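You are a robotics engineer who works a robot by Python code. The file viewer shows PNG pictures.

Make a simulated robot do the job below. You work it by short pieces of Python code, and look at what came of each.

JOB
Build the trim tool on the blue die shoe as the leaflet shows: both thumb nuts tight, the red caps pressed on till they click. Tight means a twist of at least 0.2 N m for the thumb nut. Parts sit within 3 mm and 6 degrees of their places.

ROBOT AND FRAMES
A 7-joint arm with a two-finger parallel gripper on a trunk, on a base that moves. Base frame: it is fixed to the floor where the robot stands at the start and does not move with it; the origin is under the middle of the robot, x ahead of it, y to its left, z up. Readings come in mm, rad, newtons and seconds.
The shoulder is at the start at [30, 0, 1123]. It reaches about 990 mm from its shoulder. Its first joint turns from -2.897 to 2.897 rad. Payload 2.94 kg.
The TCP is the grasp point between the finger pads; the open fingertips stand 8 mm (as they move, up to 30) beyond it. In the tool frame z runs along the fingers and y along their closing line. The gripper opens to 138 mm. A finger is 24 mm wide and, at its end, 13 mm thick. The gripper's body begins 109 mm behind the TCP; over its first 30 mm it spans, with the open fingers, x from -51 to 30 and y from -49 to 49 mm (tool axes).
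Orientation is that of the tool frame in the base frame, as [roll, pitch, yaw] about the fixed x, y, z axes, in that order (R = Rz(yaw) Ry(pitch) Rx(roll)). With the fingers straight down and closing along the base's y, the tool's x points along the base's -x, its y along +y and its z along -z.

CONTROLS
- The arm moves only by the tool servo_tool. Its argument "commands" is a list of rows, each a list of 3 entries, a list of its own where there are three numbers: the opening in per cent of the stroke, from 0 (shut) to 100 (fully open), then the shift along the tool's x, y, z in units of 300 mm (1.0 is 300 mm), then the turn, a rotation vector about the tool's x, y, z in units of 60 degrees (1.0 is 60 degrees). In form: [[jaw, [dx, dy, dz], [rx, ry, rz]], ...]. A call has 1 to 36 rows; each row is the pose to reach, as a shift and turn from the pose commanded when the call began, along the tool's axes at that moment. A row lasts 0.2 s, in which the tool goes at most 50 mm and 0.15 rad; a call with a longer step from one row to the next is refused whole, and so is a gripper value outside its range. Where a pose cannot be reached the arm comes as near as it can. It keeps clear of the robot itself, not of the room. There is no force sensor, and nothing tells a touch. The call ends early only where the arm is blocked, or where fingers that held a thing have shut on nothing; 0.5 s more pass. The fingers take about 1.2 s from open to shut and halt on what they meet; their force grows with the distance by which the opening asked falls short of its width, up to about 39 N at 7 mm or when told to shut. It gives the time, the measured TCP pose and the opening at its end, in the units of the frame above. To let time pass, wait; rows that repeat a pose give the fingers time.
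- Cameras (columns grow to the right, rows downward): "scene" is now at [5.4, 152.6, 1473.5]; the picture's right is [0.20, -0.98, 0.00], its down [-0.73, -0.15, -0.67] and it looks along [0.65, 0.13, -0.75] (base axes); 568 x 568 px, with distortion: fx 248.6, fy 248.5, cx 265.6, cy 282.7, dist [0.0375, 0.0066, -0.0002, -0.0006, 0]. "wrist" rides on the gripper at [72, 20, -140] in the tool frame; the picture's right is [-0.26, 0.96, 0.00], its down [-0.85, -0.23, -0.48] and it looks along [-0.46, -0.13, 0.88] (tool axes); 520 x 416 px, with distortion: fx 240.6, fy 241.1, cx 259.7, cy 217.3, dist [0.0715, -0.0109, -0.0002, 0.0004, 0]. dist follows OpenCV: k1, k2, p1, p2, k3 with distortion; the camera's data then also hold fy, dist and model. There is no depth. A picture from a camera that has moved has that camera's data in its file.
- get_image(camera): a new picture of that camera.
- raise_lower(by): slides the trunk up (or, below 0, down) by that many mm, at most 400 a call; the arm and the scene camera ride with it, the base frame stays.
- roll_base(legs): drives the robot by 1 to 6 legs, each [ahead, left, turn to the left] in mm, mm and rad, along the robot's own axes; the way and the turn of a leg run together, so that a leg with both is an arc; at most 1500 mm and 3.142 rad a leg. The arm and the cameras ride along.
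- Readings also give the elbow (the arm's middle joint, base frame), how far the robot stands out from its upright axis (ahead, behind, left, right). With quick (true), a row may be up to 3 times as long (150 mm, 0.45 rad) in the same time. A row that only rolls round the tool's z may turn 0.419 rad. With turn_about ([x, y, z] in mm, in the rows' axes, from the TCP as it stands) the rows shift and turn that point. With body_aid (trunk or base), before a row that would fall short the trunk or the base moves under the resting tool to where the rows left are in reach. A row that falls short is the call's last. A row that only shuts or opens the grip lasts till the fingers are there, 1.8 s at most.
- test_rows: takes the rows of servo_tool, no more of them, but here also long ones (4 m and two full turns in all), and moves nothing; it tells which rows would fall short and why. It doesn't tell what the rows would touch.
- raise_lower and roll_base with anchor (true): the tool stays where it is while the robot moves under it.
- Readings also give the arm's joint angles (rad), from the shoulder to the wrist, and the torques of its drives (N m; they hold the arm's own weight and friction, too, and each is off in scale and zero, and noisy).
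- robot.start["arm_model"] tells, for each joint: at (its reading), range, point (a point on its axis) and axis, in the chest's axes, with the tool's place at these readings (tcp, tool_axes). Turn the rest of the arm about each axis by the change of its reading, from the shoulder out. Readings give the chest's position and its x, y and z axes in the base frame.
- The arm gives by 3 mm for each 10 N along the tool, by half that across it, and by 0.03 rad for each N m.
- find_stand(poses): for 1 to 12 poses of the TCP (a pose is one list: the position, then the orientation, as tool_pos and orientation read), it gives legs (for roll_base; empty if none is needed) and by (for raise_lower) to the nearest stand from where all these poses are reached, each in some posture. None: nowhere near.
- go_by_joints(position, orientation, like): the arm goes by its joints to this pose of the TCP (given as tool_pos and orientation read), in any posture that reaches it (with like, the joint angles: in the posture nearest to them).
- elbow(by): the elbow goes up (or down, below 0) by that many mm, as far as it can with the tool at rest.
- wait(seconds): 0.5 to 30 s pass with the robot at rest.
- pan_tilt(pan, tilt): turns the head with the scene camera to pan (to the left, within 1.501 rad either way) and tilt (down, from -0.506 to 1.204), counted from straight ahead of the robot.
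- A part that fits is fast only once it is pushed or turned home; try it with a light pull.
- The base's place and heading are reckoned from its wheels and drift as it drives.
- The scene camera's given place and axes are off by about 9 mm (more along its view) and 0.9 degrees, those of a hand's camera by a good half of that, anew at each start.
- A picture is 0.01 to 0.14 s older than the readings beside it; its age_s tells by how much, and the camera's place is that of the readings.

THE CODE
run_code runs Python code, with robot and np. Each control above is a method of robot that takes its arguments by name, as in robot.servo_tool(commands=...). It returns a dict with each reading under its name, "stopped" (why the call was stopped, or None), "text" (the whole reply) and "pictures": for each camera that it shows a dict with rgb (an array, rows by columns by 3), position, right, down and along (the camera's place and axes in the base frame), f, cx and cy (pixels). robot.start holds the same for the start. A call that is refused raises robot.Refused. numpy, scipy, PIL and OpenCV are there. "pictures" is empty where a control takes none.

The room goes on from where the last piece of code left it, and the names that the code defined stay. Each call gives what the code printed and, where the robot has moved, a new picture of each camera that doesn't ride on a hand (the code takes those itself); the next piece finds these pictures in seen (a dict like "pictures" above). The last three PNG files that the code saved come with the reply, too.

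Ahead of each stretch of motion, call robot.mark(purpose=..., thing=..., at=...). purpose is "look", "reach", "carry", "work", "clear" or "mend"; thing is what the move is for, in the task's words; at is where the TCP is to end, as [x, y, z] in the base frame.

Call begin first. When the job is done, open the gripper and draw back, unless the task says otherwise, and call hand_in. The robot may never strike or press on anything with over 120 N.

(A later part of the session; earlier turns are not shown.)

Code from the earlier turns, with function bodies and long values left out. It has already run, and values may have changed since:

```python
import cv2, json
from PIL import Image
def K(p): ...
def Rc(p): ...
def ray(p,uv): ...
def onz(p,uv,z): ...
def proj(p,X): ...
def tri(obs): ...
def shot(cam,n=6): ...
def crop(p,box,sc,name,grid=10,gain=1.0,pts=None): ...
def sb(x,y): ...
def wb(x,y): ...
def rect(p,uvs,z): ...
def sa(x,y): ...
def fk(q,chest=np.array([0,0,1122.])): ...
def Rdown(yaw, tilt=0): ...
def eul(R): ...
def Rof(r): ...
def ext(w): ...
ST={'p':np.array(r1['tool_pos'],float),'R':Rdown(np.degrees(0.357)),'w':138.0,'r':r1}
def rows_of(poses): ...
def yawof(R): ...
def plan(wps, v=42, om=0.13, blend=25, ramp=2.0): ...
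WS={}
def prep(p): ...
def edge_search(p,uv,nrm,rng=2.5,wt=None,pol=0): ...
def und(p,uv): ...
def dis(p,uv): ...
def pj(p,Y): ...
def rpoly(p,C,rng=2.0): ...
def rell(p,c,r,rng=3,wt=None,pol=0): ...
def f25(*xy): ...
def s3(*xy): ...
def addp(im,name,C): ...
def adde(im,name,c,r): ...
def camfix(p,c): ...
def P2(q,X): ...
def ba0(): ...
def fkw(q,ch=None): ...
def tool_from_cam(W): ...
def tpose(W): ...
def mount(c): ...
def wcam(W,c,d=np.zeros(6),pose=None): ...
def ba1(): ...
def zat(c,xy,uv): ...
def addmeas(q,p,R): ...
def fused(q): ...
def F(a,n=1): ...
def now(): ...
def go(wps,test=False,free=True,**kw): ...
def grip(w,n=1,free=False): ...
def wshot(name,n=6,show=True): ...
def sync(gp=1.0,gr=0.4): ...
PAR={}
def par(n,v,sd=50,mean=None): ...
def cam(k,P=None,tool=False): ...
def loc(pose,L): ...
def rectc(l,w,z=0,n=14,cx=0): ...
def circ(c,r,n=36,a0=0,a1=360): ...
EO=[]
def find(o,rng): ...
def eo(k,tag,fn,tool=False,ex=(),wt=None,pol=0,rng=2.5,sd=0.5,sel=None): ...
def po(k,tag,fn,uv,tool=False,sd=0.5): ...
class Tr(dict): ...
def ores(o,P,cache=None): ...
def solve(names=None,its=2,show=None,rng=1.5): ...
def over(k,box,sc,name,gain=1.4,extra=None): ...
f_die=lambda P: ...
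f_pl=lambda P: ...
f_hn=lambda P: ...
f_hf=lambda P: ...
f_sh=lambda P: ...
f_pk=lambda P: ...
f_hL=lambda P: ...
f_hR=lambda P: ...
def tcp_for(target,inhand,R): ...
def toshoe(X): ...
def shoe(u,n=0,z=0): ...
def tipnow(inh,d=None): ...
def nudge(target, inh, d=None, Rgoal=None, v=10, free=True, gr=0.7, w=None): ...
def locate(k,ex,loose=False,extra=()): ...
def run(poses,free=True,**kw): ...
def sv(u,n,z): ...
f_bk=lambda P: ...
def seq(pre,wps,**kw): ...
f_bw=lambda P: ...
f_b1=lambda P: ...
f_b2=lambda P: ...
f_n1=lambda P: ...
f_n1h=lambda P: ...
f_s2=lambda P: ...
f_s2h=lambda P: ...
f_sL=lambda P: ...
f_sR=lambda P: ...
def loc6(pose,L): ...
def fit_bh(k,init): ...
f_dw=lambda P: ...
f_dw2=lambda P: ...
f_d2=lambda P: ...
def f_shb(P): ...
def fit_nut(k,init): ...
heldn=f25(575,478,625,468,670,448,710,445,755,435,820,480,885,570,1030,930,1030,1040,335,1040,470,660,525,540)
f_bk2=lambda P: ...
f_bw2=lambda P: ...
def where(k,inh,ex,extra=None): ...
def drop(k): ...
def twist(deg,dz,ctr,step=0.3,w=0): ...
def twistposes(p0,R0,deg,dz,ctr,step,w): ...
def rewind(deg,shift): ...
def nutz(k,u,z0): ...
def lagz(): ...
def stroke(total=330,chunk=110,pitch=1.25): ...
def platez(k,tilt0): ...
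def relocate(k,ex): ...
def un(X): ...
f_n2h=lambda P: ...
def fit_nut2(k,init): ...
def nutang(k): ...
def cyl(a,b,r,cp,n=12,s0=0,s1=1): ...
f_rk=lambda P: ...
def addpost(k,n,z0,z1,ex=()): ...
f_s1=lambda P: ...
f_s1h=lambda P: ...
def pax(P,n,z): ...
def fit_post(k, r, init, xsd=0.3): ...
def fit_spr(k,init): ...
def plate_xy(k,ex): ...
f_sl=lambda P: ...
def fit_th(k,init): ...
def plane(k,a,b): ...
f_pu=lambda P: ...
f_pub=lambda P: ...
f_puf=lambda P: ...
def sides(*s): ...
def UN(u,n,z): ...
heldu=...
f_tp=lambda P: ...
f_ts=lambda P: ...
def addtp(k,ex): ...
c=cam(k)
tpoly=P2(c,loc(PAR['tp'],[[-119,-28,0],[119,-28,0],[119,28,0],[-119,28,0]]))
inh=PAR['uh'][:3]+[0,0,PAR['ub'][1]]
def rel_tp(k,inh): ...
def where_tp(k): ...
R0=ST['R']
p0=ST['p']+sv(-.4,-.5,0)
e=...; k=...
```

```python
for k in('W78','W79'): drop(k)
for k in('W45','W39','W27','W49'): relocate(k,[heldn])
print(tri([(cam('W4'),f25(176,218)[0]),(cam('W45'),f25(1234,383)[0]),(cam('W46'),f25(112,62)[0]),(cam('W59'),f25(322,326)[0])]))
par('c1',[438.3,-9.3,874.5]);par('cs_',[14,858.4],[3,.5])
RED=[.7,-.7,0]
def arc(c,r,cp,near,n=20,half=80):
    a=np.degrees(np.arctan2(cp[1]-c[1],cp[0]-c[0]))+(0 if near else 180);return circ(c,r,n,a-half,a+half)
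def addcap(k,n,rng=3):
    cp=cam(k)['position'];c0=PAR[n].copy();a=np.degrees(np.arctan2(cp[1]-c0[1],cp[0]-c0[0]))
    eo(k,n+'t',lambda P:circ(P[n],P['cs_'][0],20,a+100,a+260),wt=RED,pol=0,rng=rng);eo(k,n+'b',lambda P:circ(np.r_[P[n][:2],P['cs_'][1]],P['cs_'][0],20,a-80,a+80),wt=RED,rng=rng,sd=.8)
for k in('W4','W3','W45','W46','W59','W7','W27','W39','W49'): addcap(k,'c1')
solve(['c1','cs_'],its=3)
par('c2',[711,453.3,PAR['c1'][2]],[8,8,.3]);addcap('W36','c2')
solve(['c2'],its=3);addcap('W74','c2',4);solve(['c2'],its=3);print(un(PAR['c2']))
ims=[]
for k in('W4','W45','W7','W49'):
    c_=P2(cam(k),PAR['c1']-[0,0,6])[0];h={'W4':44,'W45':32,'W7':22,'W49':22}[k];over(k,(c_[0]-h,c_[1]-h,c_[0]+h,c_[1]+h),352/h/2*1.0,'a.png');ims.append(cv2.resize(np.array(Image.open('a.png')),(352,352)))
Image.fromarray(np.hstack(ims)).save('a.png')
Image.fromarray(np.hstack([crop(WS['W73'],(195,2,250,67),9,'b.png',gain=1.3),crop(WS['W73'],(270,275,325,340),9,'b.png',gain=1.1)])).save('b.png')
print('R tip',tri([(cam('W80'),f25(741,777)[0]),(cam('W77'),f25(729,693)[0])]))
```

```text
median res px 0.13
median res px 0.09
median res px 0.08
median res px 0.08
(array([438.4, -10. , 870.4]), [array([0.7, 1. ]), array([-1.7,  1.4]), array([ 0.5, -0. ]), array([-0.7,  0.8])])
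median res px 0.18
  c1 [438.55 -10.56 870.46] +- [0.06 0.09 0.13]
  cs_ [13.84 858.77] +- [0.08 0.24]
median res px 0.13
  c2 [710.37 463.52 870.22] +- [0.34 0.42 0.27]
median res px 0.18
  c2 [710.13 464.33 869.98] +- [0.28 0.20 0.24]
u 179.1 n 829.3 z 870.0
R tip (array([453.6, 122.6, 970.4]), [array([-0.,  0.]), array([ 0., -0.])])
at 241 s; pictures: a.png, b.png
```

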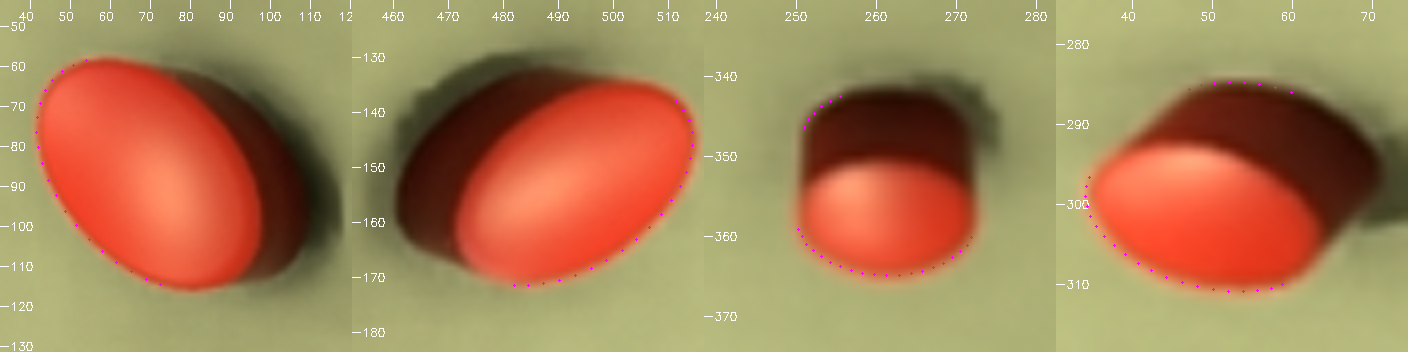

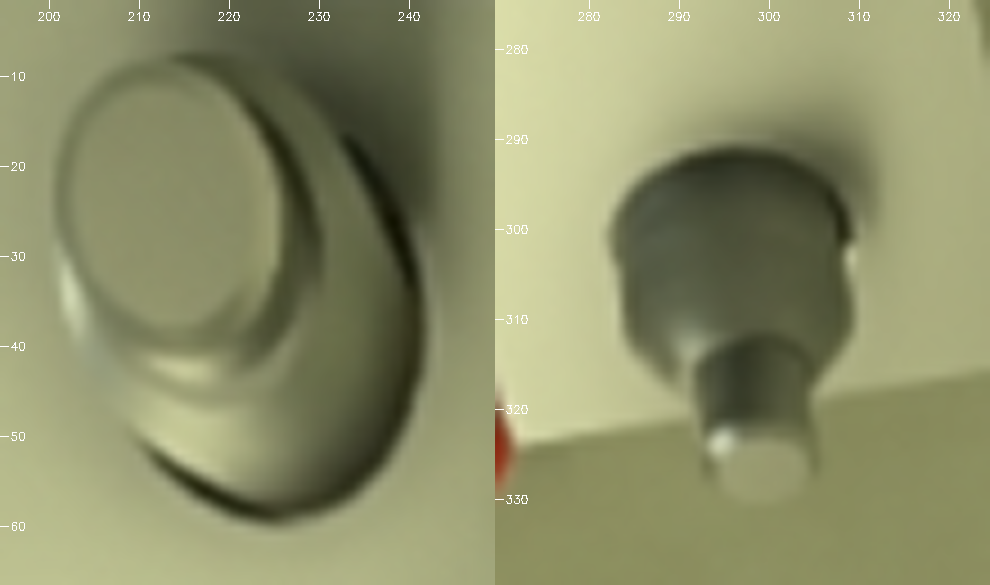

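```python
robot.mark(purpose='work',thing='punch',at=[float(v) for v in ST['p']])
p0=ST['p'].copy();R0=ST['R']
run([(p0+[0,0,-2],R0,20),(p0+[0,0,-4.5],R0,20)],free=False);e=where_tp('W81');drop('W81')
robot.mark(purpose='clear',thing='punch',at=[float(v) for v in p0+[0,0,50]])
p0=p0+[0,0,1];run([(p0-[0,0,1.5],R0,20),(p0,R0,46),(p0,R0,46)],free=False)
robot.mark(purpose='reach',thing='first red cap',at=[438.6,-10.6,891])
pc=np.r_[PAR['c1'][:2],891]
go([(p0+[0,0,52],R0,44),(UN(-125,430,1030),Rdown(-69),44)],blend=14)
k='W82';W82=wshot(k)
```

```text
t 241.1 at [420.9 214.6 981.4] yaw -69.07 w 30.0 | err [1.2 0.5 5.5] [-1.3 -0.5 1.8] | read err [-0.6 1.0 6.2] [-0.7 -0.9 1.8] 
   q [-0.342, 0.054, -0.19, 2.32, 0.012, 0.768, 1.707] tq [0.82, -2.55, -0.12, -3.47, 0.18, -0.73, -0.13] dchest [0.4 0.2 1.0]
   cam err [0.7 1.3 7.5] [-0.0 -1.6 2.7]
median res px 0.10
  dW81 [-0.75 -0.81 -0.11 0.18 -1.42 0.67] +- [0.19 0.53 0.33 1.82 1.46 1.11]
  REL PLATE [-0.46 -0.62 -32.91] dyaw 0.12 tilt [1.9 -1.1]
t 242.0 at [419.2 214.1 981.6] yaw -69.00 w 45.3 | err [-0.6 0.0 0.2] [-1.7 -0.5 3.2] | read err [0.2 0.1 0.8] [-0.7 -0.9 1.8] 
   q [-0.342, 0.049, -0.188, 2.325, 0.01, 0.768, 1.709] tq [0.61, -6.11, 0.18, -5.16, 0.04, -0.05, 0.04] dchest [0.5 1.1 0.3]
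t 244.0 at [446.2 36.1 1030.9] yaw -68.97 w 45.3 | err [-0.1 -1.3 0.9] [2.1 -0.2 0.6] | read err [0.4 -1.3 1.5] [3.7 -1.3 0.7] 
   q [-0.082, -0.091, -0.487, 2.295, -0.051, 0.927, 1.189] tq [0.18, -4.44, 0.28, -5.17, 0.0, -0.18, 0.05] dchest [0.5 1.0 0.4]
   cam err [-0.1 -1.7 0.5] [1.5 0.8 0.7]
at 244 s; pictures: scene, w.png
```

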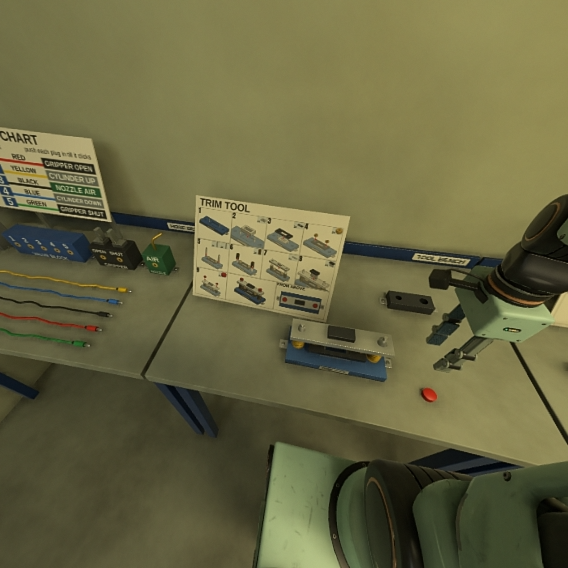

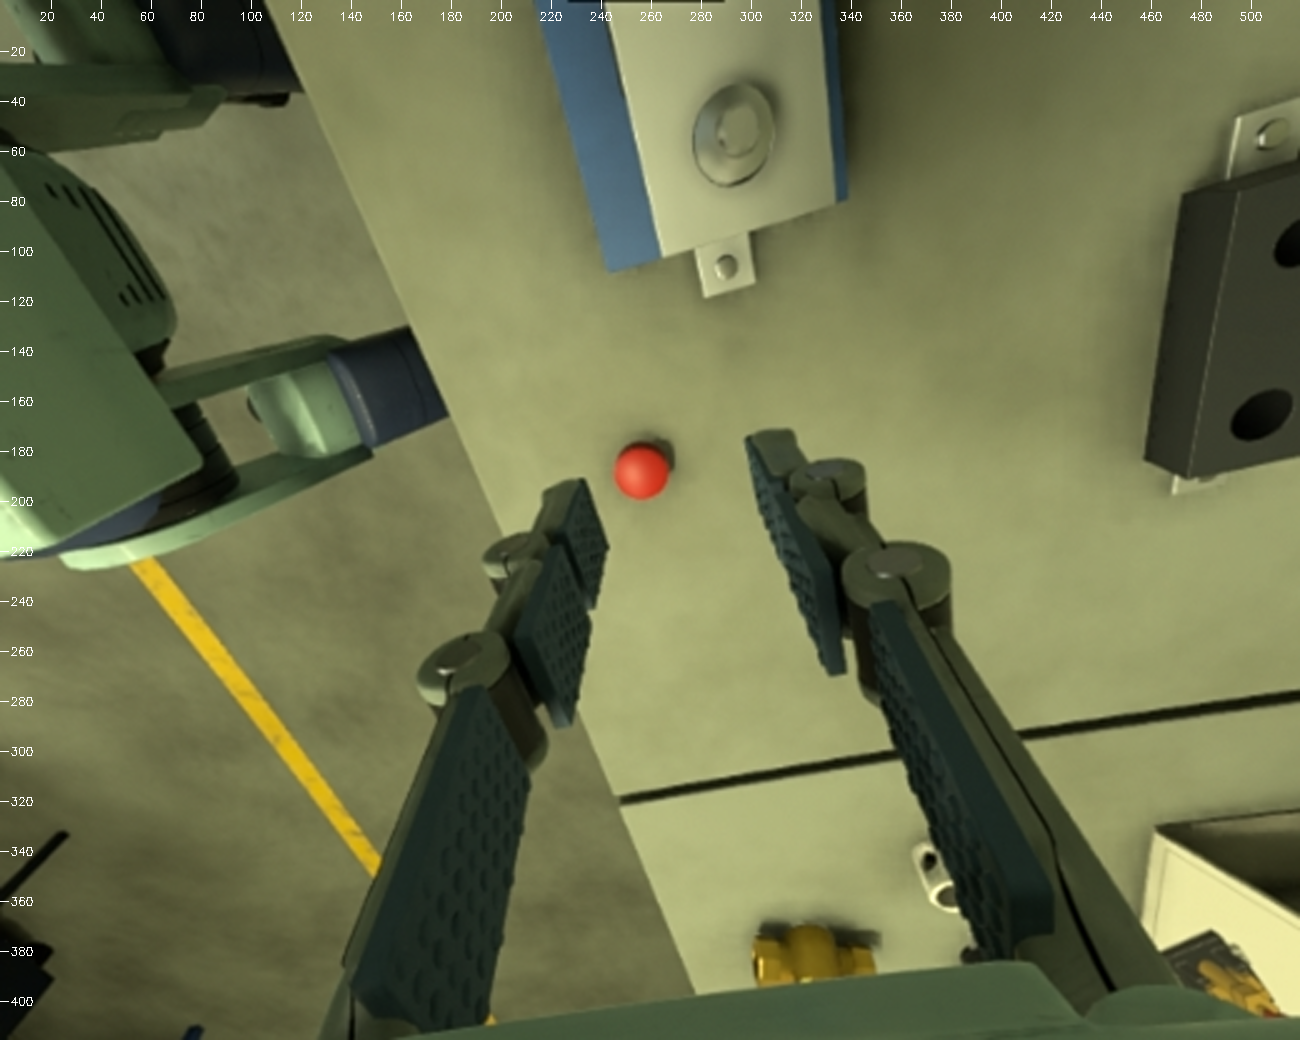

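```python
k='W82';par('d'+k,np.zeros(6),[.5,.5,.5,1.2,1.2,1.2]);par('tp2',PAR['tp'],[1,1,.3,.5]);f_tp2=lambda P:loc(P['tp2'],rectc(*P['pls'][:2],n=24))
def tpoly(k): return P2(cam(k),loc(PAR['tp2'],[[x,-28,0] for x in np.linspace(-119,119,9)]+[[x,28,0] for x in np.linspace(119,-119,9)])[[i for i in range(18) if (k!='W82' or 3<i<14)]])
eo(k,'tp',f_tp2);eo(k,'sh',f_sh,ex=[tpoly(k)],sd=.6);addcap(k,'c1')
X,e_=tri([(cam('W80'),f25(741,777)[0]),(cam('W77'),f25(729,693)[0]),(cam(k),f25(739,129)[0])]);print(X,e_)
par('tR',X);par('tL',onz(cam('W77'),f25(572,104)[0],X[2]),[3,3,1]);par('tr',[4.1],.2)
for kk in('W77','W80','W82'): eo(kk,'tR',lambda P:circ(P['tR'],P['tr'][0],20),rng=1.2)
for kk in('W77','W80'): eo(kk,'tL',lambda P:circ(P['tL'],P['tr'][0],20),rng=1.2,pol=-1)
solve(['d'+k,'tp2','tR','tL','tr','c1'],rng=1.1,its=3,show=['d'+k,'tp2','tR','tL','tr','c1']);print(F(toshoe(PAR['tR']),2),F(toshoe(PAR['tL']),2),F(toshoe(PAR['tp2'][:3]),2))
over('W82',(270,25,320,80),10,'a.png',gain=1.3);a=np.array(Image.open('a.png'));over('W77',(208,20,258,75),10,'a.png',gain=1.3);b=np.array(Image.open('a.png'));Image.fromarray(np.hstack([a,b])).save('a.png')
pc=np.r_[PAR['c1'][:2],890.3]+[0,.8,-.4]
go([(pc+[0,0,85],Rdown(-69),44),(pc,Rdown(-69),44)],blend=14,v=34)
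k='W83';wshot(k);par('d'+k,np.zeros(6),[.4,.4,.4,1,1,1]);addcap(k,'c1');solve(['d'+k],show=['d'+k]);p,R=cam(k)['T'];cin=R.T@(PAR['c1']-p);print(F(cin,2),F(R[:2,2]*1000))
```

```text
[452.6 125.4 973.2] [array([-0.2,  0.3]), array([-0.2, -0.3]), array([0.6, 0. ])]
median res px 0.17
  dW82 [0.30 0.49 -0.40 0.22 -1.14 0.12] +- [0.18 0.24 0.36 1.09 1.04 0.99]
  tp2 [419.69 213.46 949.15 -68.89] +- [0.37 0.25 0.29 0.25]
  tR [453.03 125.89 974.21] +- [0.13 0.24 0.26]
  tL [385.20 301.78 973.20] +- [0.31 0.25 1.00]
  tr [4.16] +- [0.08]
  c1 [438.54 -10.58 870.44] +- [0.05 0.09 0.09]
[-94.02 -0.62 93.95] [94.50 -0.30 92.93] [-0.32 -0.86 68.88]
t 245.7 at [439.0 -11.0 890.1] yaw -68.90 w 45.3 | err [0.5 -1.3 0.2] [-1.7 -0.1 1.7] | read err [-0.2 -1.7 0.5] [-3.4 0.4 -1.3] 
   q [0.061, 0.297, -0.559, 2.442, 0.347, 0.469, 0.648] tq [1.27, -7.02, -1.04, -3.45, -0.05, -0.27, -0.05] dchest [0.4 1.2 0.1]
   cam err [0.3 -0.9 1.2] [-0.4 0.5 1.8]
median res px 0.10
  dW83 [0.07 0.61 -0.33 0.10 -0.01 -0.00] +- [0.12 0.22 0.34 1.00 1.00 1.00]
[-0.08 -0.54 19.67] [0.0 -1.3]
at 246 s; pictures: scene, a.png, w.png
```

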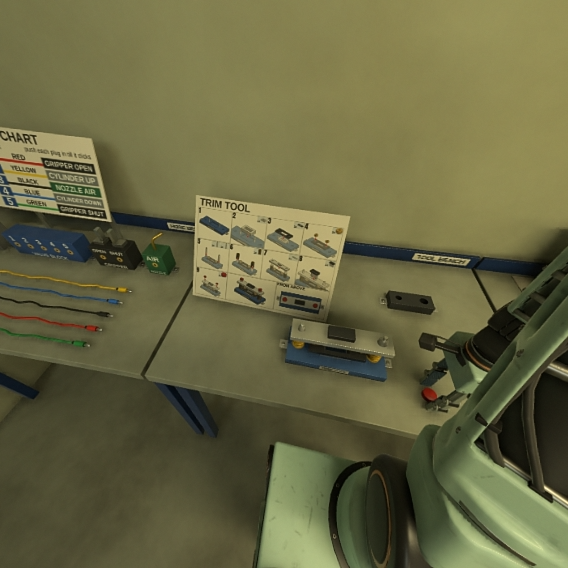

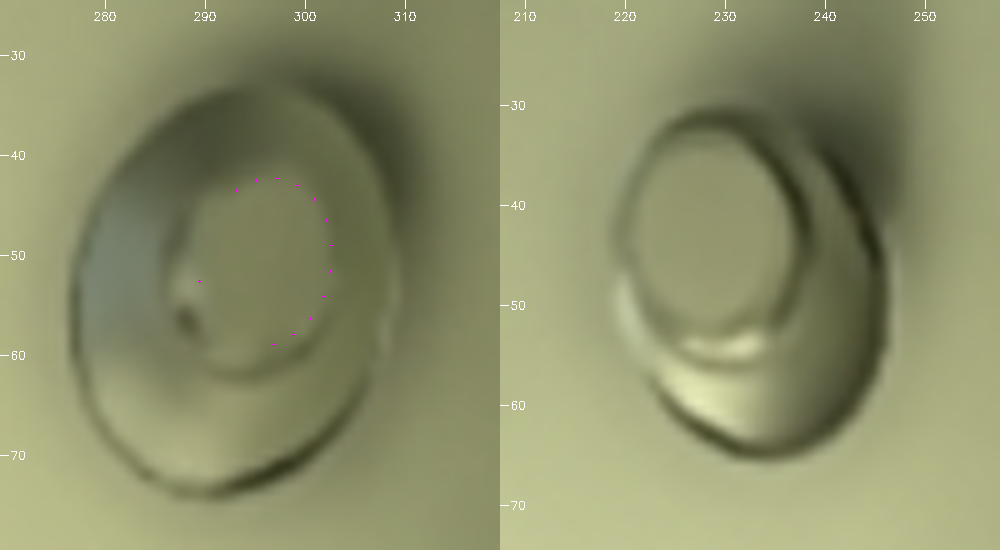

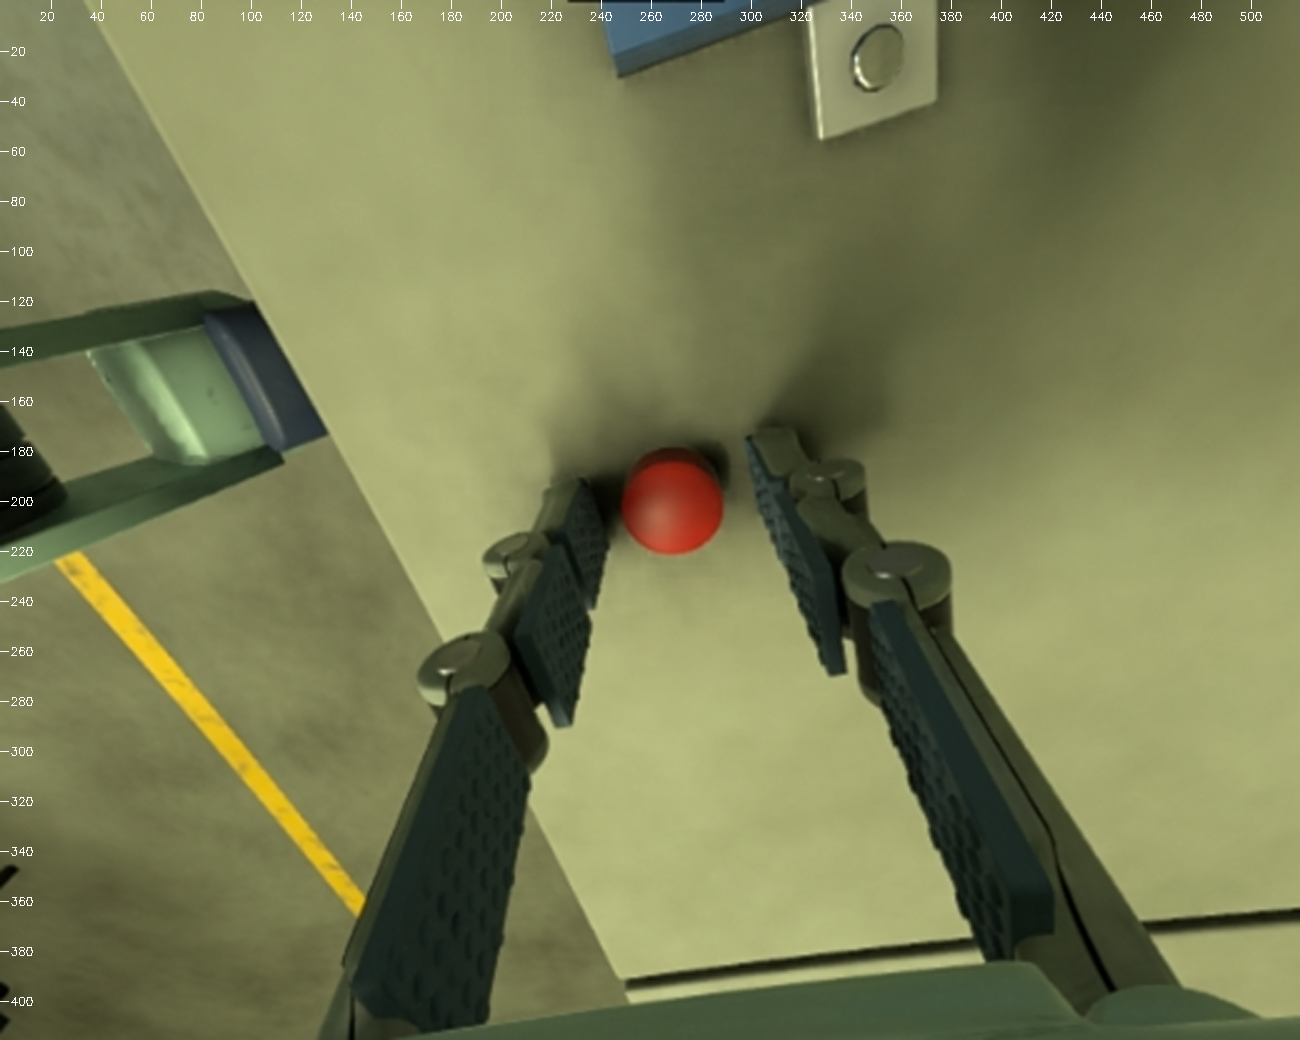

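```python
r=grip(0);wshot('W84',show=False)
def fit_cap(k,init,zsd=.3):
    par('ch',init,[1.5,1.5,zsd]);EO[:]=[o for o in EO if not o['tag'].startswith('ch')]
    eo(k,'ch0',lambda P:circ(P['ch'],P['cs_'][0],24,110,280),tool=True,wt=RED);eo(k,'ch1',lambda P:circ(P['ch'],P['cs_'][0],20,-50,80),tool=True,wt=[1,0,0],pol=-1);solve(['ch'],its=3)
fit_cap('W84',[0,0,19.7])
heldc=f25(565,480,615,468,630,460,670,442,708,455,712,438,760,432,825,480,895,570,1035,930,1035,1040,960,960,778,685,745,600,722,520,700,555,645,558,628,540,615,720,560,800,510,1040,355,1040,460,660,520,540)
def where_cap(k,tip):
    wshot(k,n=4,show=False);par('d'+k,np.zeros(6),[1.2,1.2,1.5,2,2,2]);eo(k,'tp',f_tp2,ex=[heldc]);
    X=loc(PAR['tp2'],[[x,-28,0] for x in np.linspace(-119,119,9)]+[[x,28,0] for x in np.linspace(119,-119,9)]);c=cam(k);Y=(X-c['position'])@c['R'];X=X[np.hypot(Y[:,0],Y[:,1])<1.9*Y[:,2]]
    eo(k,'sh',f_sh,ex=[heldc,P2(c,X)],sd=.8);solve(['d'+k],show=['d'+k]);p,R=cam(k)['T'];e=toshoe(p+R@inh)-toshoe(tip);print('  REL TIP',F(e,2),'tilt',F(R[:2,2]*1000));return e
if 25<r['gripper_width']<30:
    inh=PAR['ch']+[0,0,12];Rt=Rdown(-69);pt=tcp_for(PAR['tR']+[0,0,4],inh,Rt)+[0,.6,-.5]
    robot.mark(purpose='carry',thing='first red cap',at=[float(v) for v in pt-[0,0,12]])
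    go([(ST['p']+[0,0,150],Rt,0),(pt+[0,0,30],Rt,0),(pt,Rt,0)],blend=14)
    e=where_cap('W85',PAR['tR']);fit_cap('W85',PAR['ch']);over('W85',(0,0,520,416),2.5,'w.png',gain=1.2)
```

```text
t 246.4 at [438.8 -11.5 890.4] yaw -69.01 w 27.8 | err [0.3 -1.7 0.5] [-1.4 0.0 -0.2] | read err [-0.3 -2.0 0.5] [-3.4 0.4 -1.3] 
   q [0.063, 0.297, -0.559, 2.442, 0.347, 0.469, 0.648] tq [0.66, -7.05, -0.66, -3.09, 0.04, -0.1, 0.06] dchest [0.5 1.1 0.1]
   cam err [0.1 -1.1 1.2] [-0.1 0.7 1.6]
median res px 0.20
  ch [0.42 -0.05 19.53] +- [0.16 0.12 0.28]
t 248.8 at [453.8 126.5 1008.1] yaw -69.04 w 27.8 | err [0.6 0.4 -1.1] [-1.8 1.8 -0.7] | read err [-0.1 -0.2 -1.5] [-3.7 1.3 -1.3] 
   q [-0.269, 0.0, -0.407, 2.286, -0.002, 0.857, 1.426] tq [0.67, -5.9, 0.08, -4.92, -0.05, -0.17, 0.11] dchest [0.7 1.2 0.1]
   cam err [0.2 1.0 -1.4] [0.4 1.3 0.2]
median res px 0.09
  dW85 [0.10 0.03 -1.14 0.03 -0.76 0.26] +- [0.46 1.12 0.41 1.91 1.49 1.38]
  REL TIP [0.75 -0.94 1.23] tilt [-1.0 -1.6]
median res px 0.10
  ch [0.31 -0.19 19.52] +- [0.19 0.13 0.29]
at 249 s; pictures: scene, w.png
```

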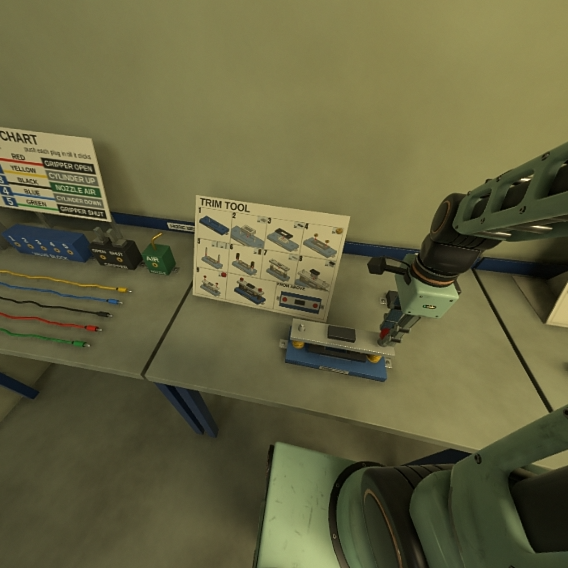

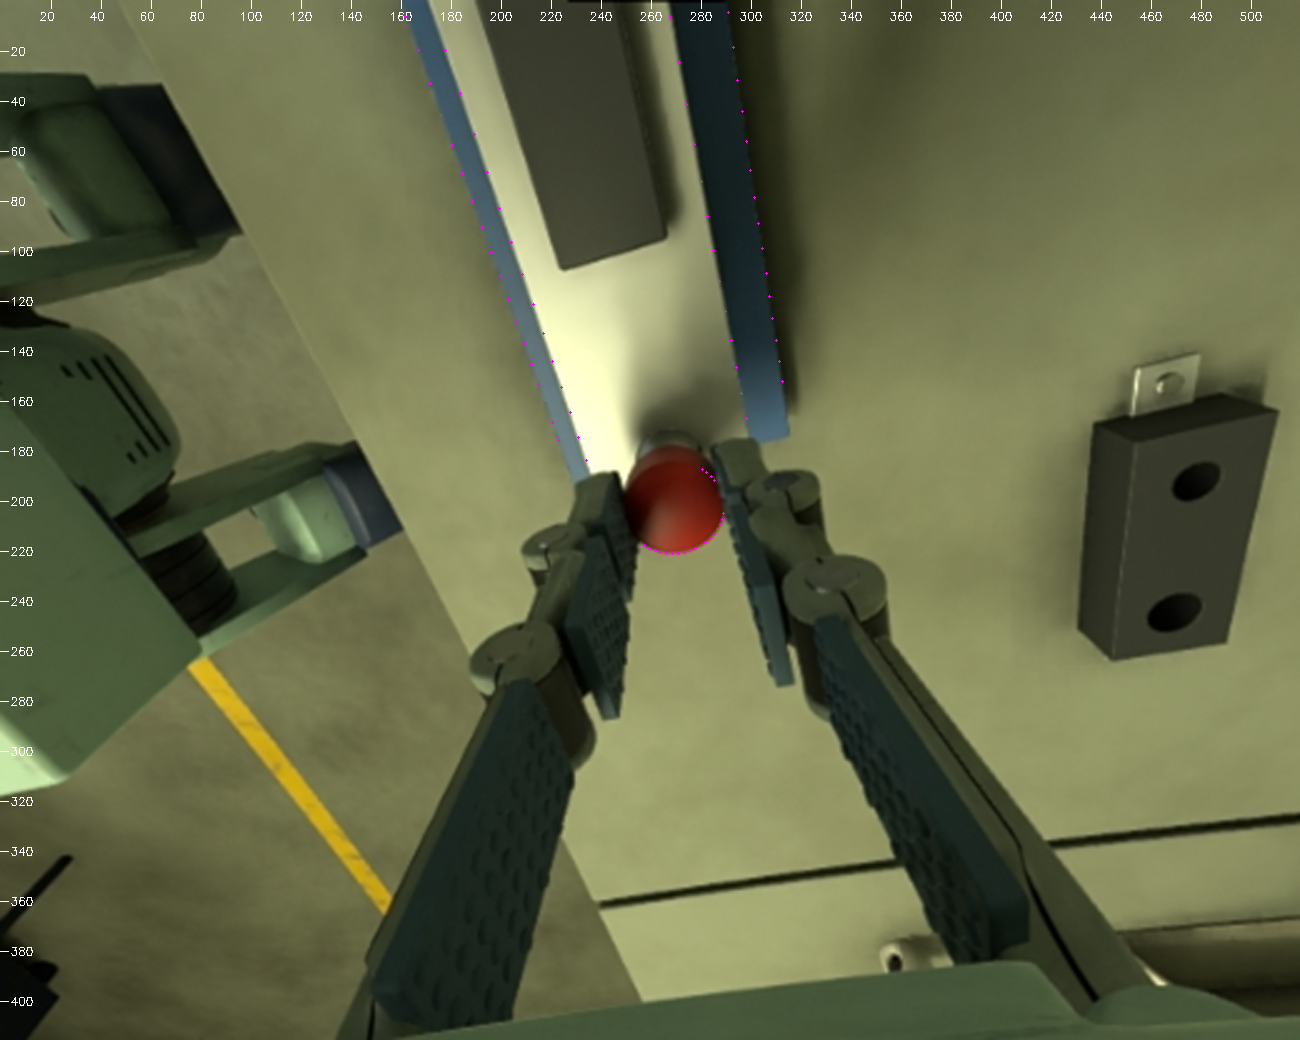

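```python
def where_cap(k,tip,shoot=True):
    if shoot: wshot(k,n=4,show=False)
    par('d'+k,np.zeros(6),[1.2,1.2,1.5,2,2,2]);eo(k,'tp',f_tp2,ex=[heldc]);
    X=loc(PAR['tp2'],[[x,-28,0] for x in np.linspace(-119,119,9)]+[[x,28,0] for x in np.linspace(119,-119,9)]);c=cam(k);Y=(X-c['position'])@c['R'];X=X[np.hypot(Y[:,0],Y[:,1])<1.9*Y[:,2]]
    eo(k,'sh',f_sh,ex=[heldc,P2(c,X)],sd=.8)
    if tip is PAR['tR']:
        eo(k,'hole',lambda P:loc(P['tp2'],circ([93.87,0,0],11.16,14,120,215)),rng=2,sd=.6)
        eo(k,'end',lambda P:loc(P['sh'],np.array([[-P['shs'][0]/2,y+d,0] for d in(0,.1) for y in np.linspace(-48,-39,8)])),rng=2,sd=.5)
    solve(['d'+k],show=['d'+k]);p,R=cam(k)['T'];e=toshoe(p+R@inh)-toshoe(tip);print('  REL TIP',F(e,2),'tilt',F(R[:2,2]*1000));return e
inh=np.array([.25,-.1,31.6])
e=where_cap('W85',PAR['tR'],False);over('W85',(230,150,330,235),10,'a.png',gain=1.2)
```

```text
median res px 0.11
  dW85 [0.14 -0.10 -1.21 1.15 -0.29 0.20] +- [0.17 0.24 0.39 1.66 1.43 1.34]
  REL TIP [0.49 -0.88 1.09] tilt [-1.5 -0.5]
at 249 s; pictures: a.png
```

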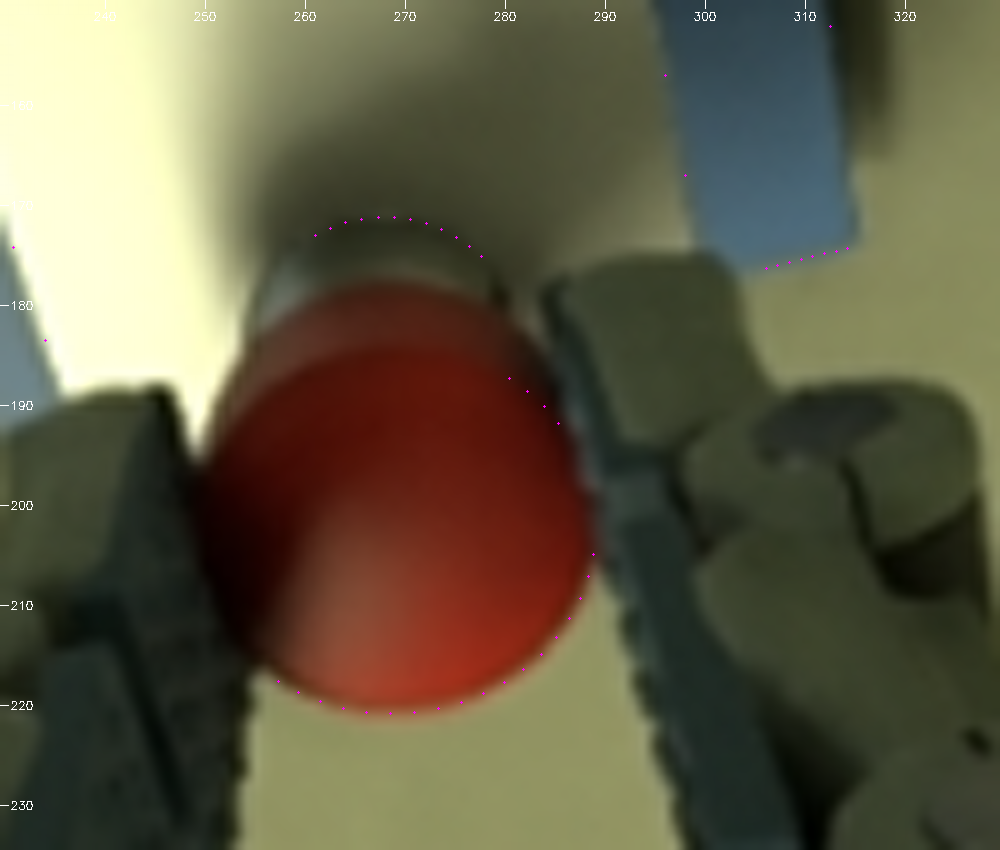

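```python
import inspect
print(ST['p'],eul(ST['R']),ST['w'],e,inh)
print(PAR['tR'],PAR['tL'],PAR['c2'])
```

```text
[ 453.2  126.1 1009.2] [np.float64(3.141592653589793), np.float64(0.0), np.float64(1.937315469713706)] 0 [ 0.5 -0.9  1.1] [ 0.2 -0.1 31.6]
[453.  125.9 974.2] [385.2 301.8 973.2] [710.1 464.3 870. ]
at 249 s; pictures: none, as the robot has not moved
```

```python
p1=ST['p']+sv(-e[0],-e[1],0)*0.75
robot.mark(purpose='carry',thing='red cap onto the thick post',at=list(map(float,p1-[0,0,5])))
run([(p1-[0,0,.3],ST['R'],0),(p1-[0,0,1.2],ST['R'],0),(p1-[0,0,2.5],ST['R'],0),(p1-[0,0,4],ST['R'],0),(p1-[0,0,5],ST['R'],0)],free=False)
e=where_cap('W86',PAR['tR'])
crop(WS['W86'],(130,120,390,330),4,'w.png',gain=1.3)
```

```text
t 250.2 at [453.8 125.2 1004.7] yaw -69.00 w 27.8 | err [1.1 -0.3 0.4] [-0.4 -2.3 -0.0] | read err [-0.0 -1.2 0.1] [-3.4 0.4 -1.3] 
   q [-0.265, 0.003, -0.408, 2.295, 0.0, 0.841, 1.419] tq [0.34, -5.67, 0.29, -5.1, -0.04, -0.15, 0.09] dchest [0.4 1.1 0.1]
   cam err [0.2 0.9 -0.2] [-0.0 -0.6 0.7]
median res px 0.12
  dW86 [-0.65 -0.56 -1.40 0.29 0.95 -0.17] +- [0.16 0.23 0.39 1.66 1.44 1.35]
  REL TIP [-0.98 0.39 -2.55] tilt [1.4 -0.1]
at 250 s; pictures: scene, w.png
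```

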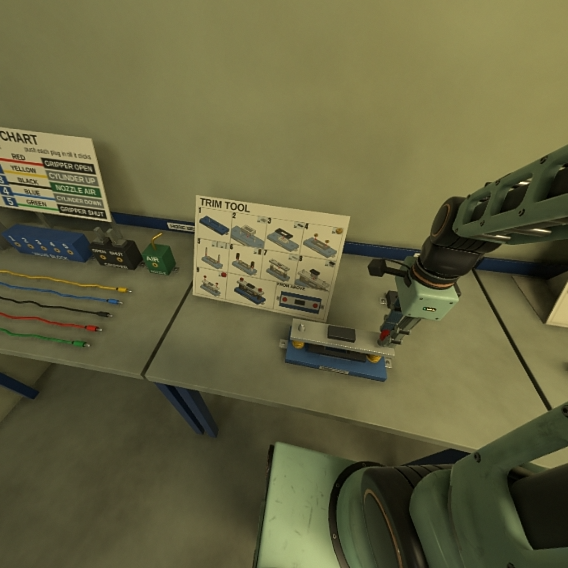

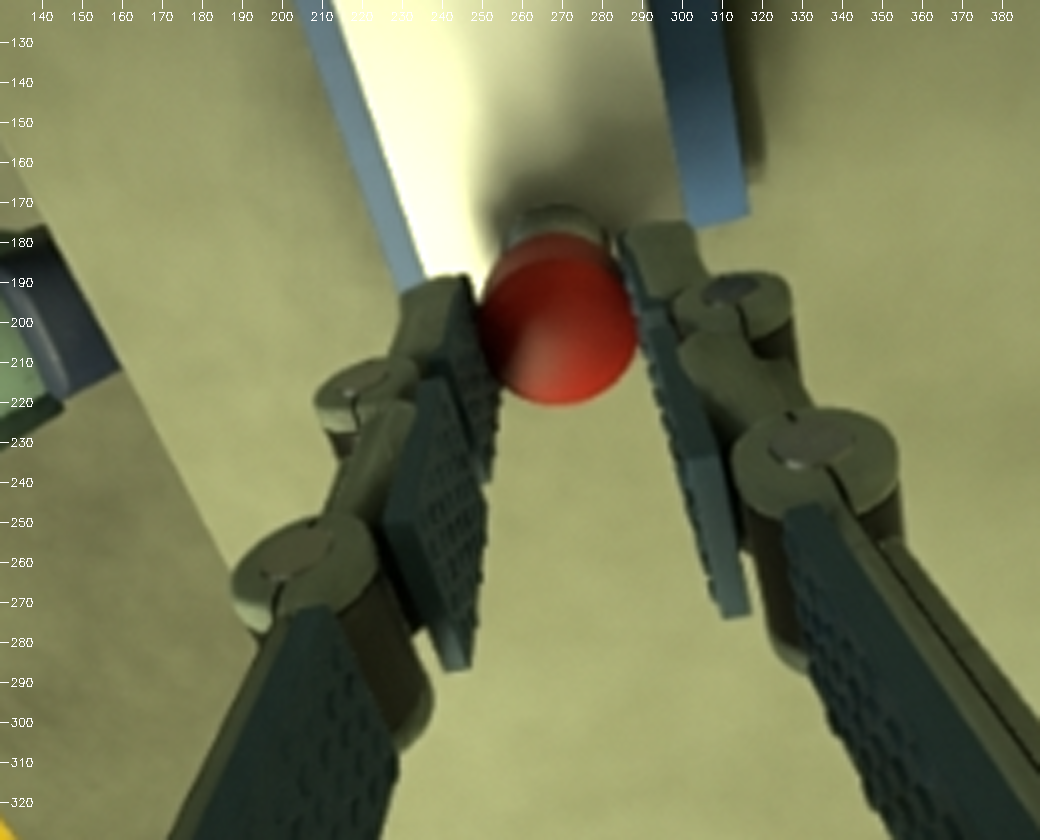

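```python
ch0=PAR['ch'].copy()
fit_cap('W86',ch0);print(ch0,PAR['ch'])
p1=ST['p']+sv(-e[0],-e[1],0)*0.5
robot.mark(purpose='work',thing='press the red cap onto the thick post',at=list(map(float,p1-[0,0,8])))
run([(p1-[0,0,z],ST['R'],0) for z in (1.5,3.5,5.5,7,8)],free=False)
e=where_cap('W87',PAR['tR']);fit_cap('W87',ch0);print(ch0,PAR['ch'])
crop(WS['W87'],(130,120,390,330),4,'w.png',gain=1.3)
```

```text
median res px 0.10
  ch [0.37 -0.16 19.50] +- [0.19 0.13 0.29]
[ 0.3 -0.2 19.5] [ 0.4 -0.2 19.5]
t 251.6 at [453.2 126.0 997.4] yaw -68.99 w 27.8 | err [0.5 -0.1 1.2] [-2.1 0.0 0.3] | read err [-0.4 -0.6 0.1] [-4.7 1.0 -1.3] 
   q [-0.265, 0.019, -0.407, 2.304, 0.007, 0.82, 1.415] tq [0.11, -4.35, 0.53, -4.56, 0.3, -0.36, 0.09] dchest [0.3 1.0 0.1]
   cam err [-0.4 -0.3 -0.4] [-1.5 1.6 -1.2]
median res px 0.09
  dW87 [-0.33 -0.41 -1.14 -0.16 0.57 -0.32] +- [0.15 0.22 0.36 1.63 1.42 1.32]
  REL TIP [-0.03 0.38 -9.52] tilt [-0.6 -2.3]
median res px 0.10
  ch [0.41 -0.21 19.48] +- [0.19 0.13 0.29]
[ 0.3 -0.2 19.5] [ 0.4 -0.2 19.5]
at 252 s; pictures: scene, w.png
```

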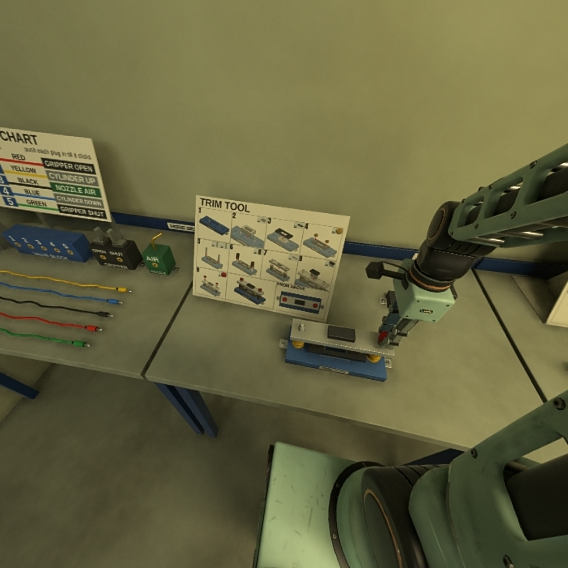

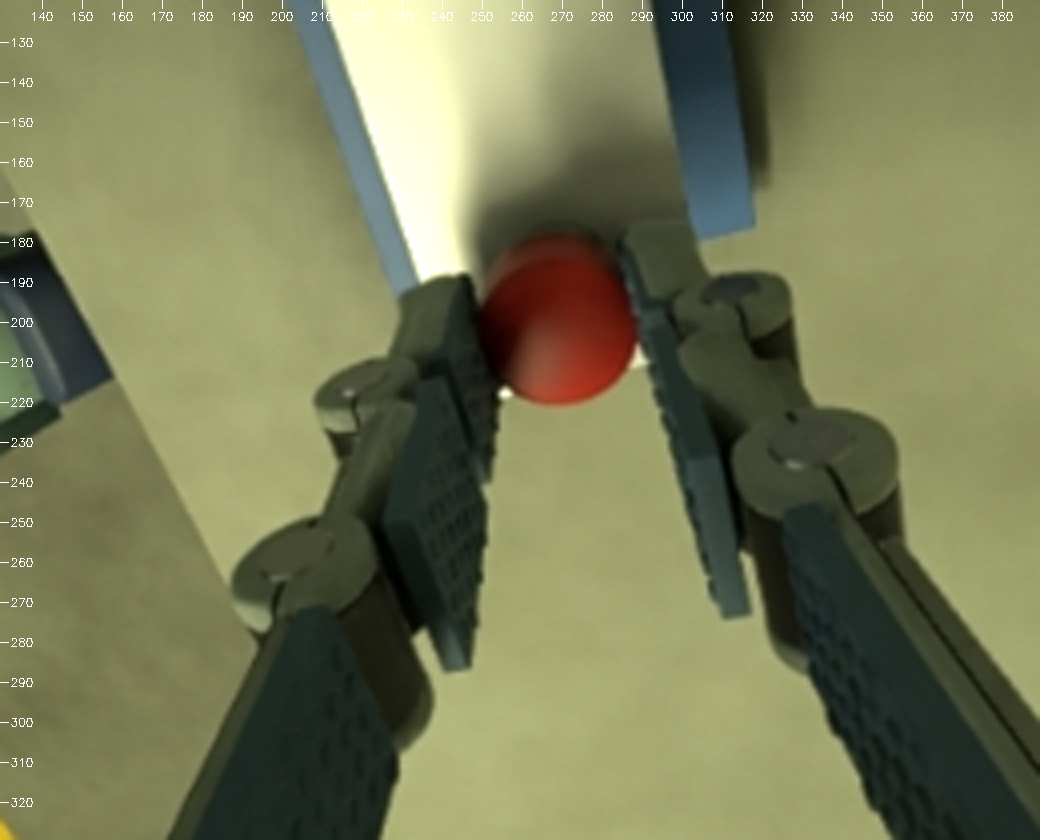

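```python
p1=ST['p'].copy()
robot.mark(purpose='work',thing='press the red cap till it clicks',at=list(map(float,p1-[0,0,3])))
run([(p1-[0,0,z],ST['R'],0) for z in (2,4,6,8,10)],free=False)
e=where_cap('W88',PAR['tR']);fit_cap('W88',ch0,zsd=3);print(ch0,PAR['ch'])
crop(WS['W88'],(130,120,390,330),4,'w.png',gain=1.3)
```

```text
t 252.8 at [454.0 126.5 996.2] yaw -68.97 w 27.8 | err [1.2 0.4 9.9] [-1.7 5.4 0.5] | read err [-0.1 -0.7 10.0] [-3.7 1.3 -1.3] 
   q [-0.264, 0.028, -0.408, 2.299, 0.014, 0.822, 1.408] tq [0.68, 0.92, 0.35, -1.52, 0.39, -1.71, -0.02] dchest [-0.8 -1.0 1.3]
   cam err [-0.1 -0.4 9.6] [-0.4 2.9 -1.0]
median res px 0.13
  dW88 [-0.60 -1.02 0.06 0.10 -1.43 -0.14] +- [0.15 0.22 0.37 1.63 1.42 1.33]
  REL TIP [-0.25 0.04 -9.56] tilt [-4.0 -1.6]
median res px 0.10
  ch [0.76 -0.16 18.83] +- [0.70 0.13 1.28]
[ 0.3 -0.2 19.5] [ 0.8 -0.2 18.8]
at 253 s; pictures: scene, w.png
```

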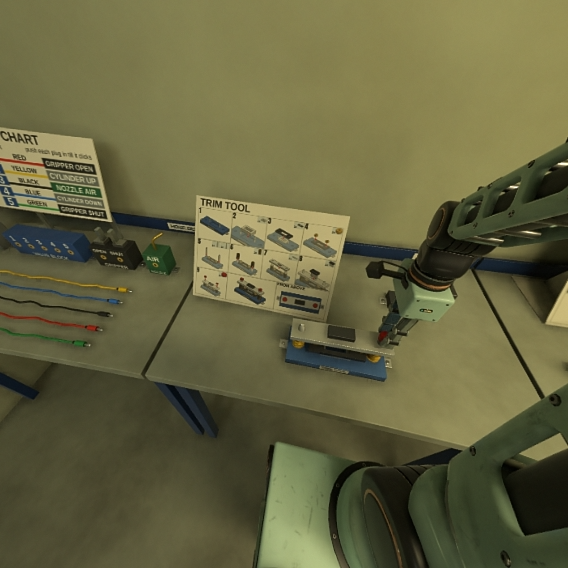

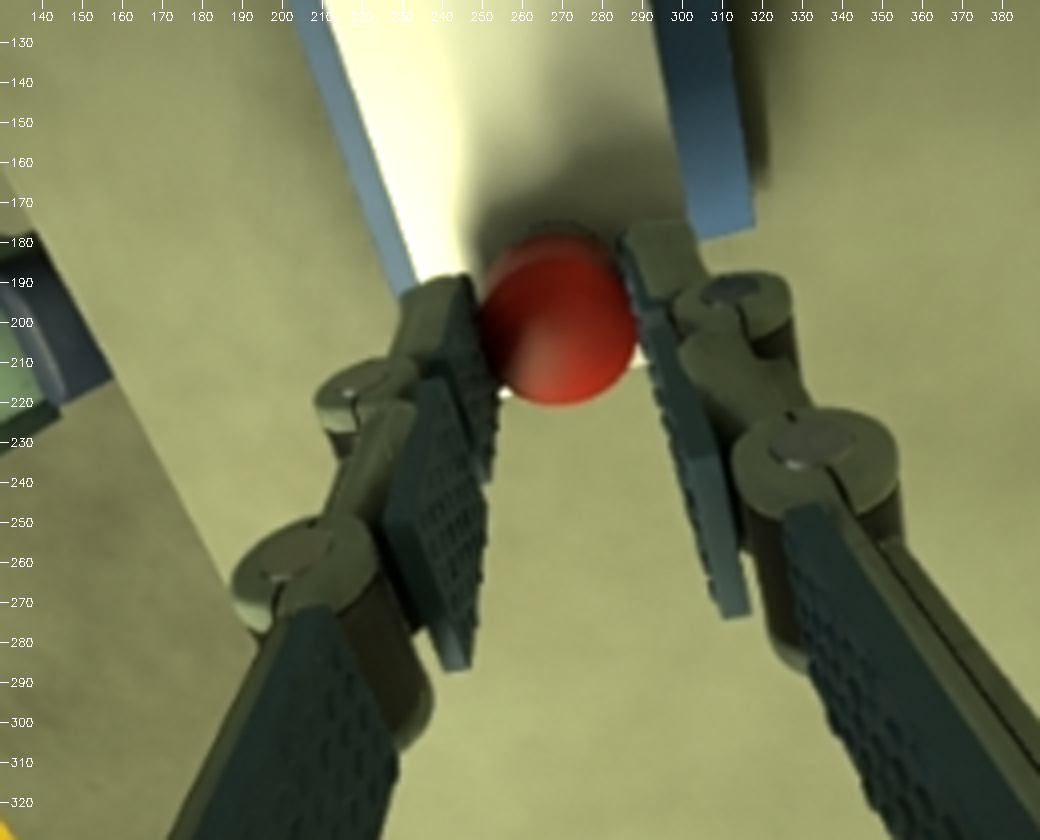

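```python
run([(p1-[0,0,z],ST['R'],0) for z in (12,14,16,17)],free=False)
e=where_cap('W89',PAR['tR']);fit_cap('W89',ch0,zsd=3);print(ch0,PAR['ch'])
crop(WS['W89'],(130,120,390,330),4,'w.png',gain=1.3)
S_a=shot('scene');crop(S_a,(350,305,420,375),14,'s.png',gain=1.5)
```

```text
t 253.8 at [455.3 126.4 994.2] yaw -69.11 w 27.8 | err [2.5 0.4 15.0] [1.6 -4.1 -1.9] | read err [1.0 0.0 16.2] [1.8 -7.4 0.7] 
   q [-0.262, 0.028, -0.408, 2.306, 0.016, 0.805, 1.407] tq [-0.22, 4.09, 0.39, 0.68, 0.36, -1.37, 0.07] dchest [-2.3 -0.8 0.1]
   cam err [1.2 0.6 16.4] [2.6 -5.5 0.6]
median res px 0.13
  dW89 [-1.61 -0.69 0.20 0.97 -1.04 1.05] +- [0.15 0.23 0.37 1.66 1.42 1.38]
  REL TIP [-0.08 -0.61 -11.37] tilt [5.1 2.6]
median res px 0.10
  ch [0.17 -0.33 18.04] +- [0.74 0.14 1.33]
[ 0.3 -0.2 19.5] [ 0.2 -0.3 18. ]
at 254 s; pictures: scene, w.png, s.png
```

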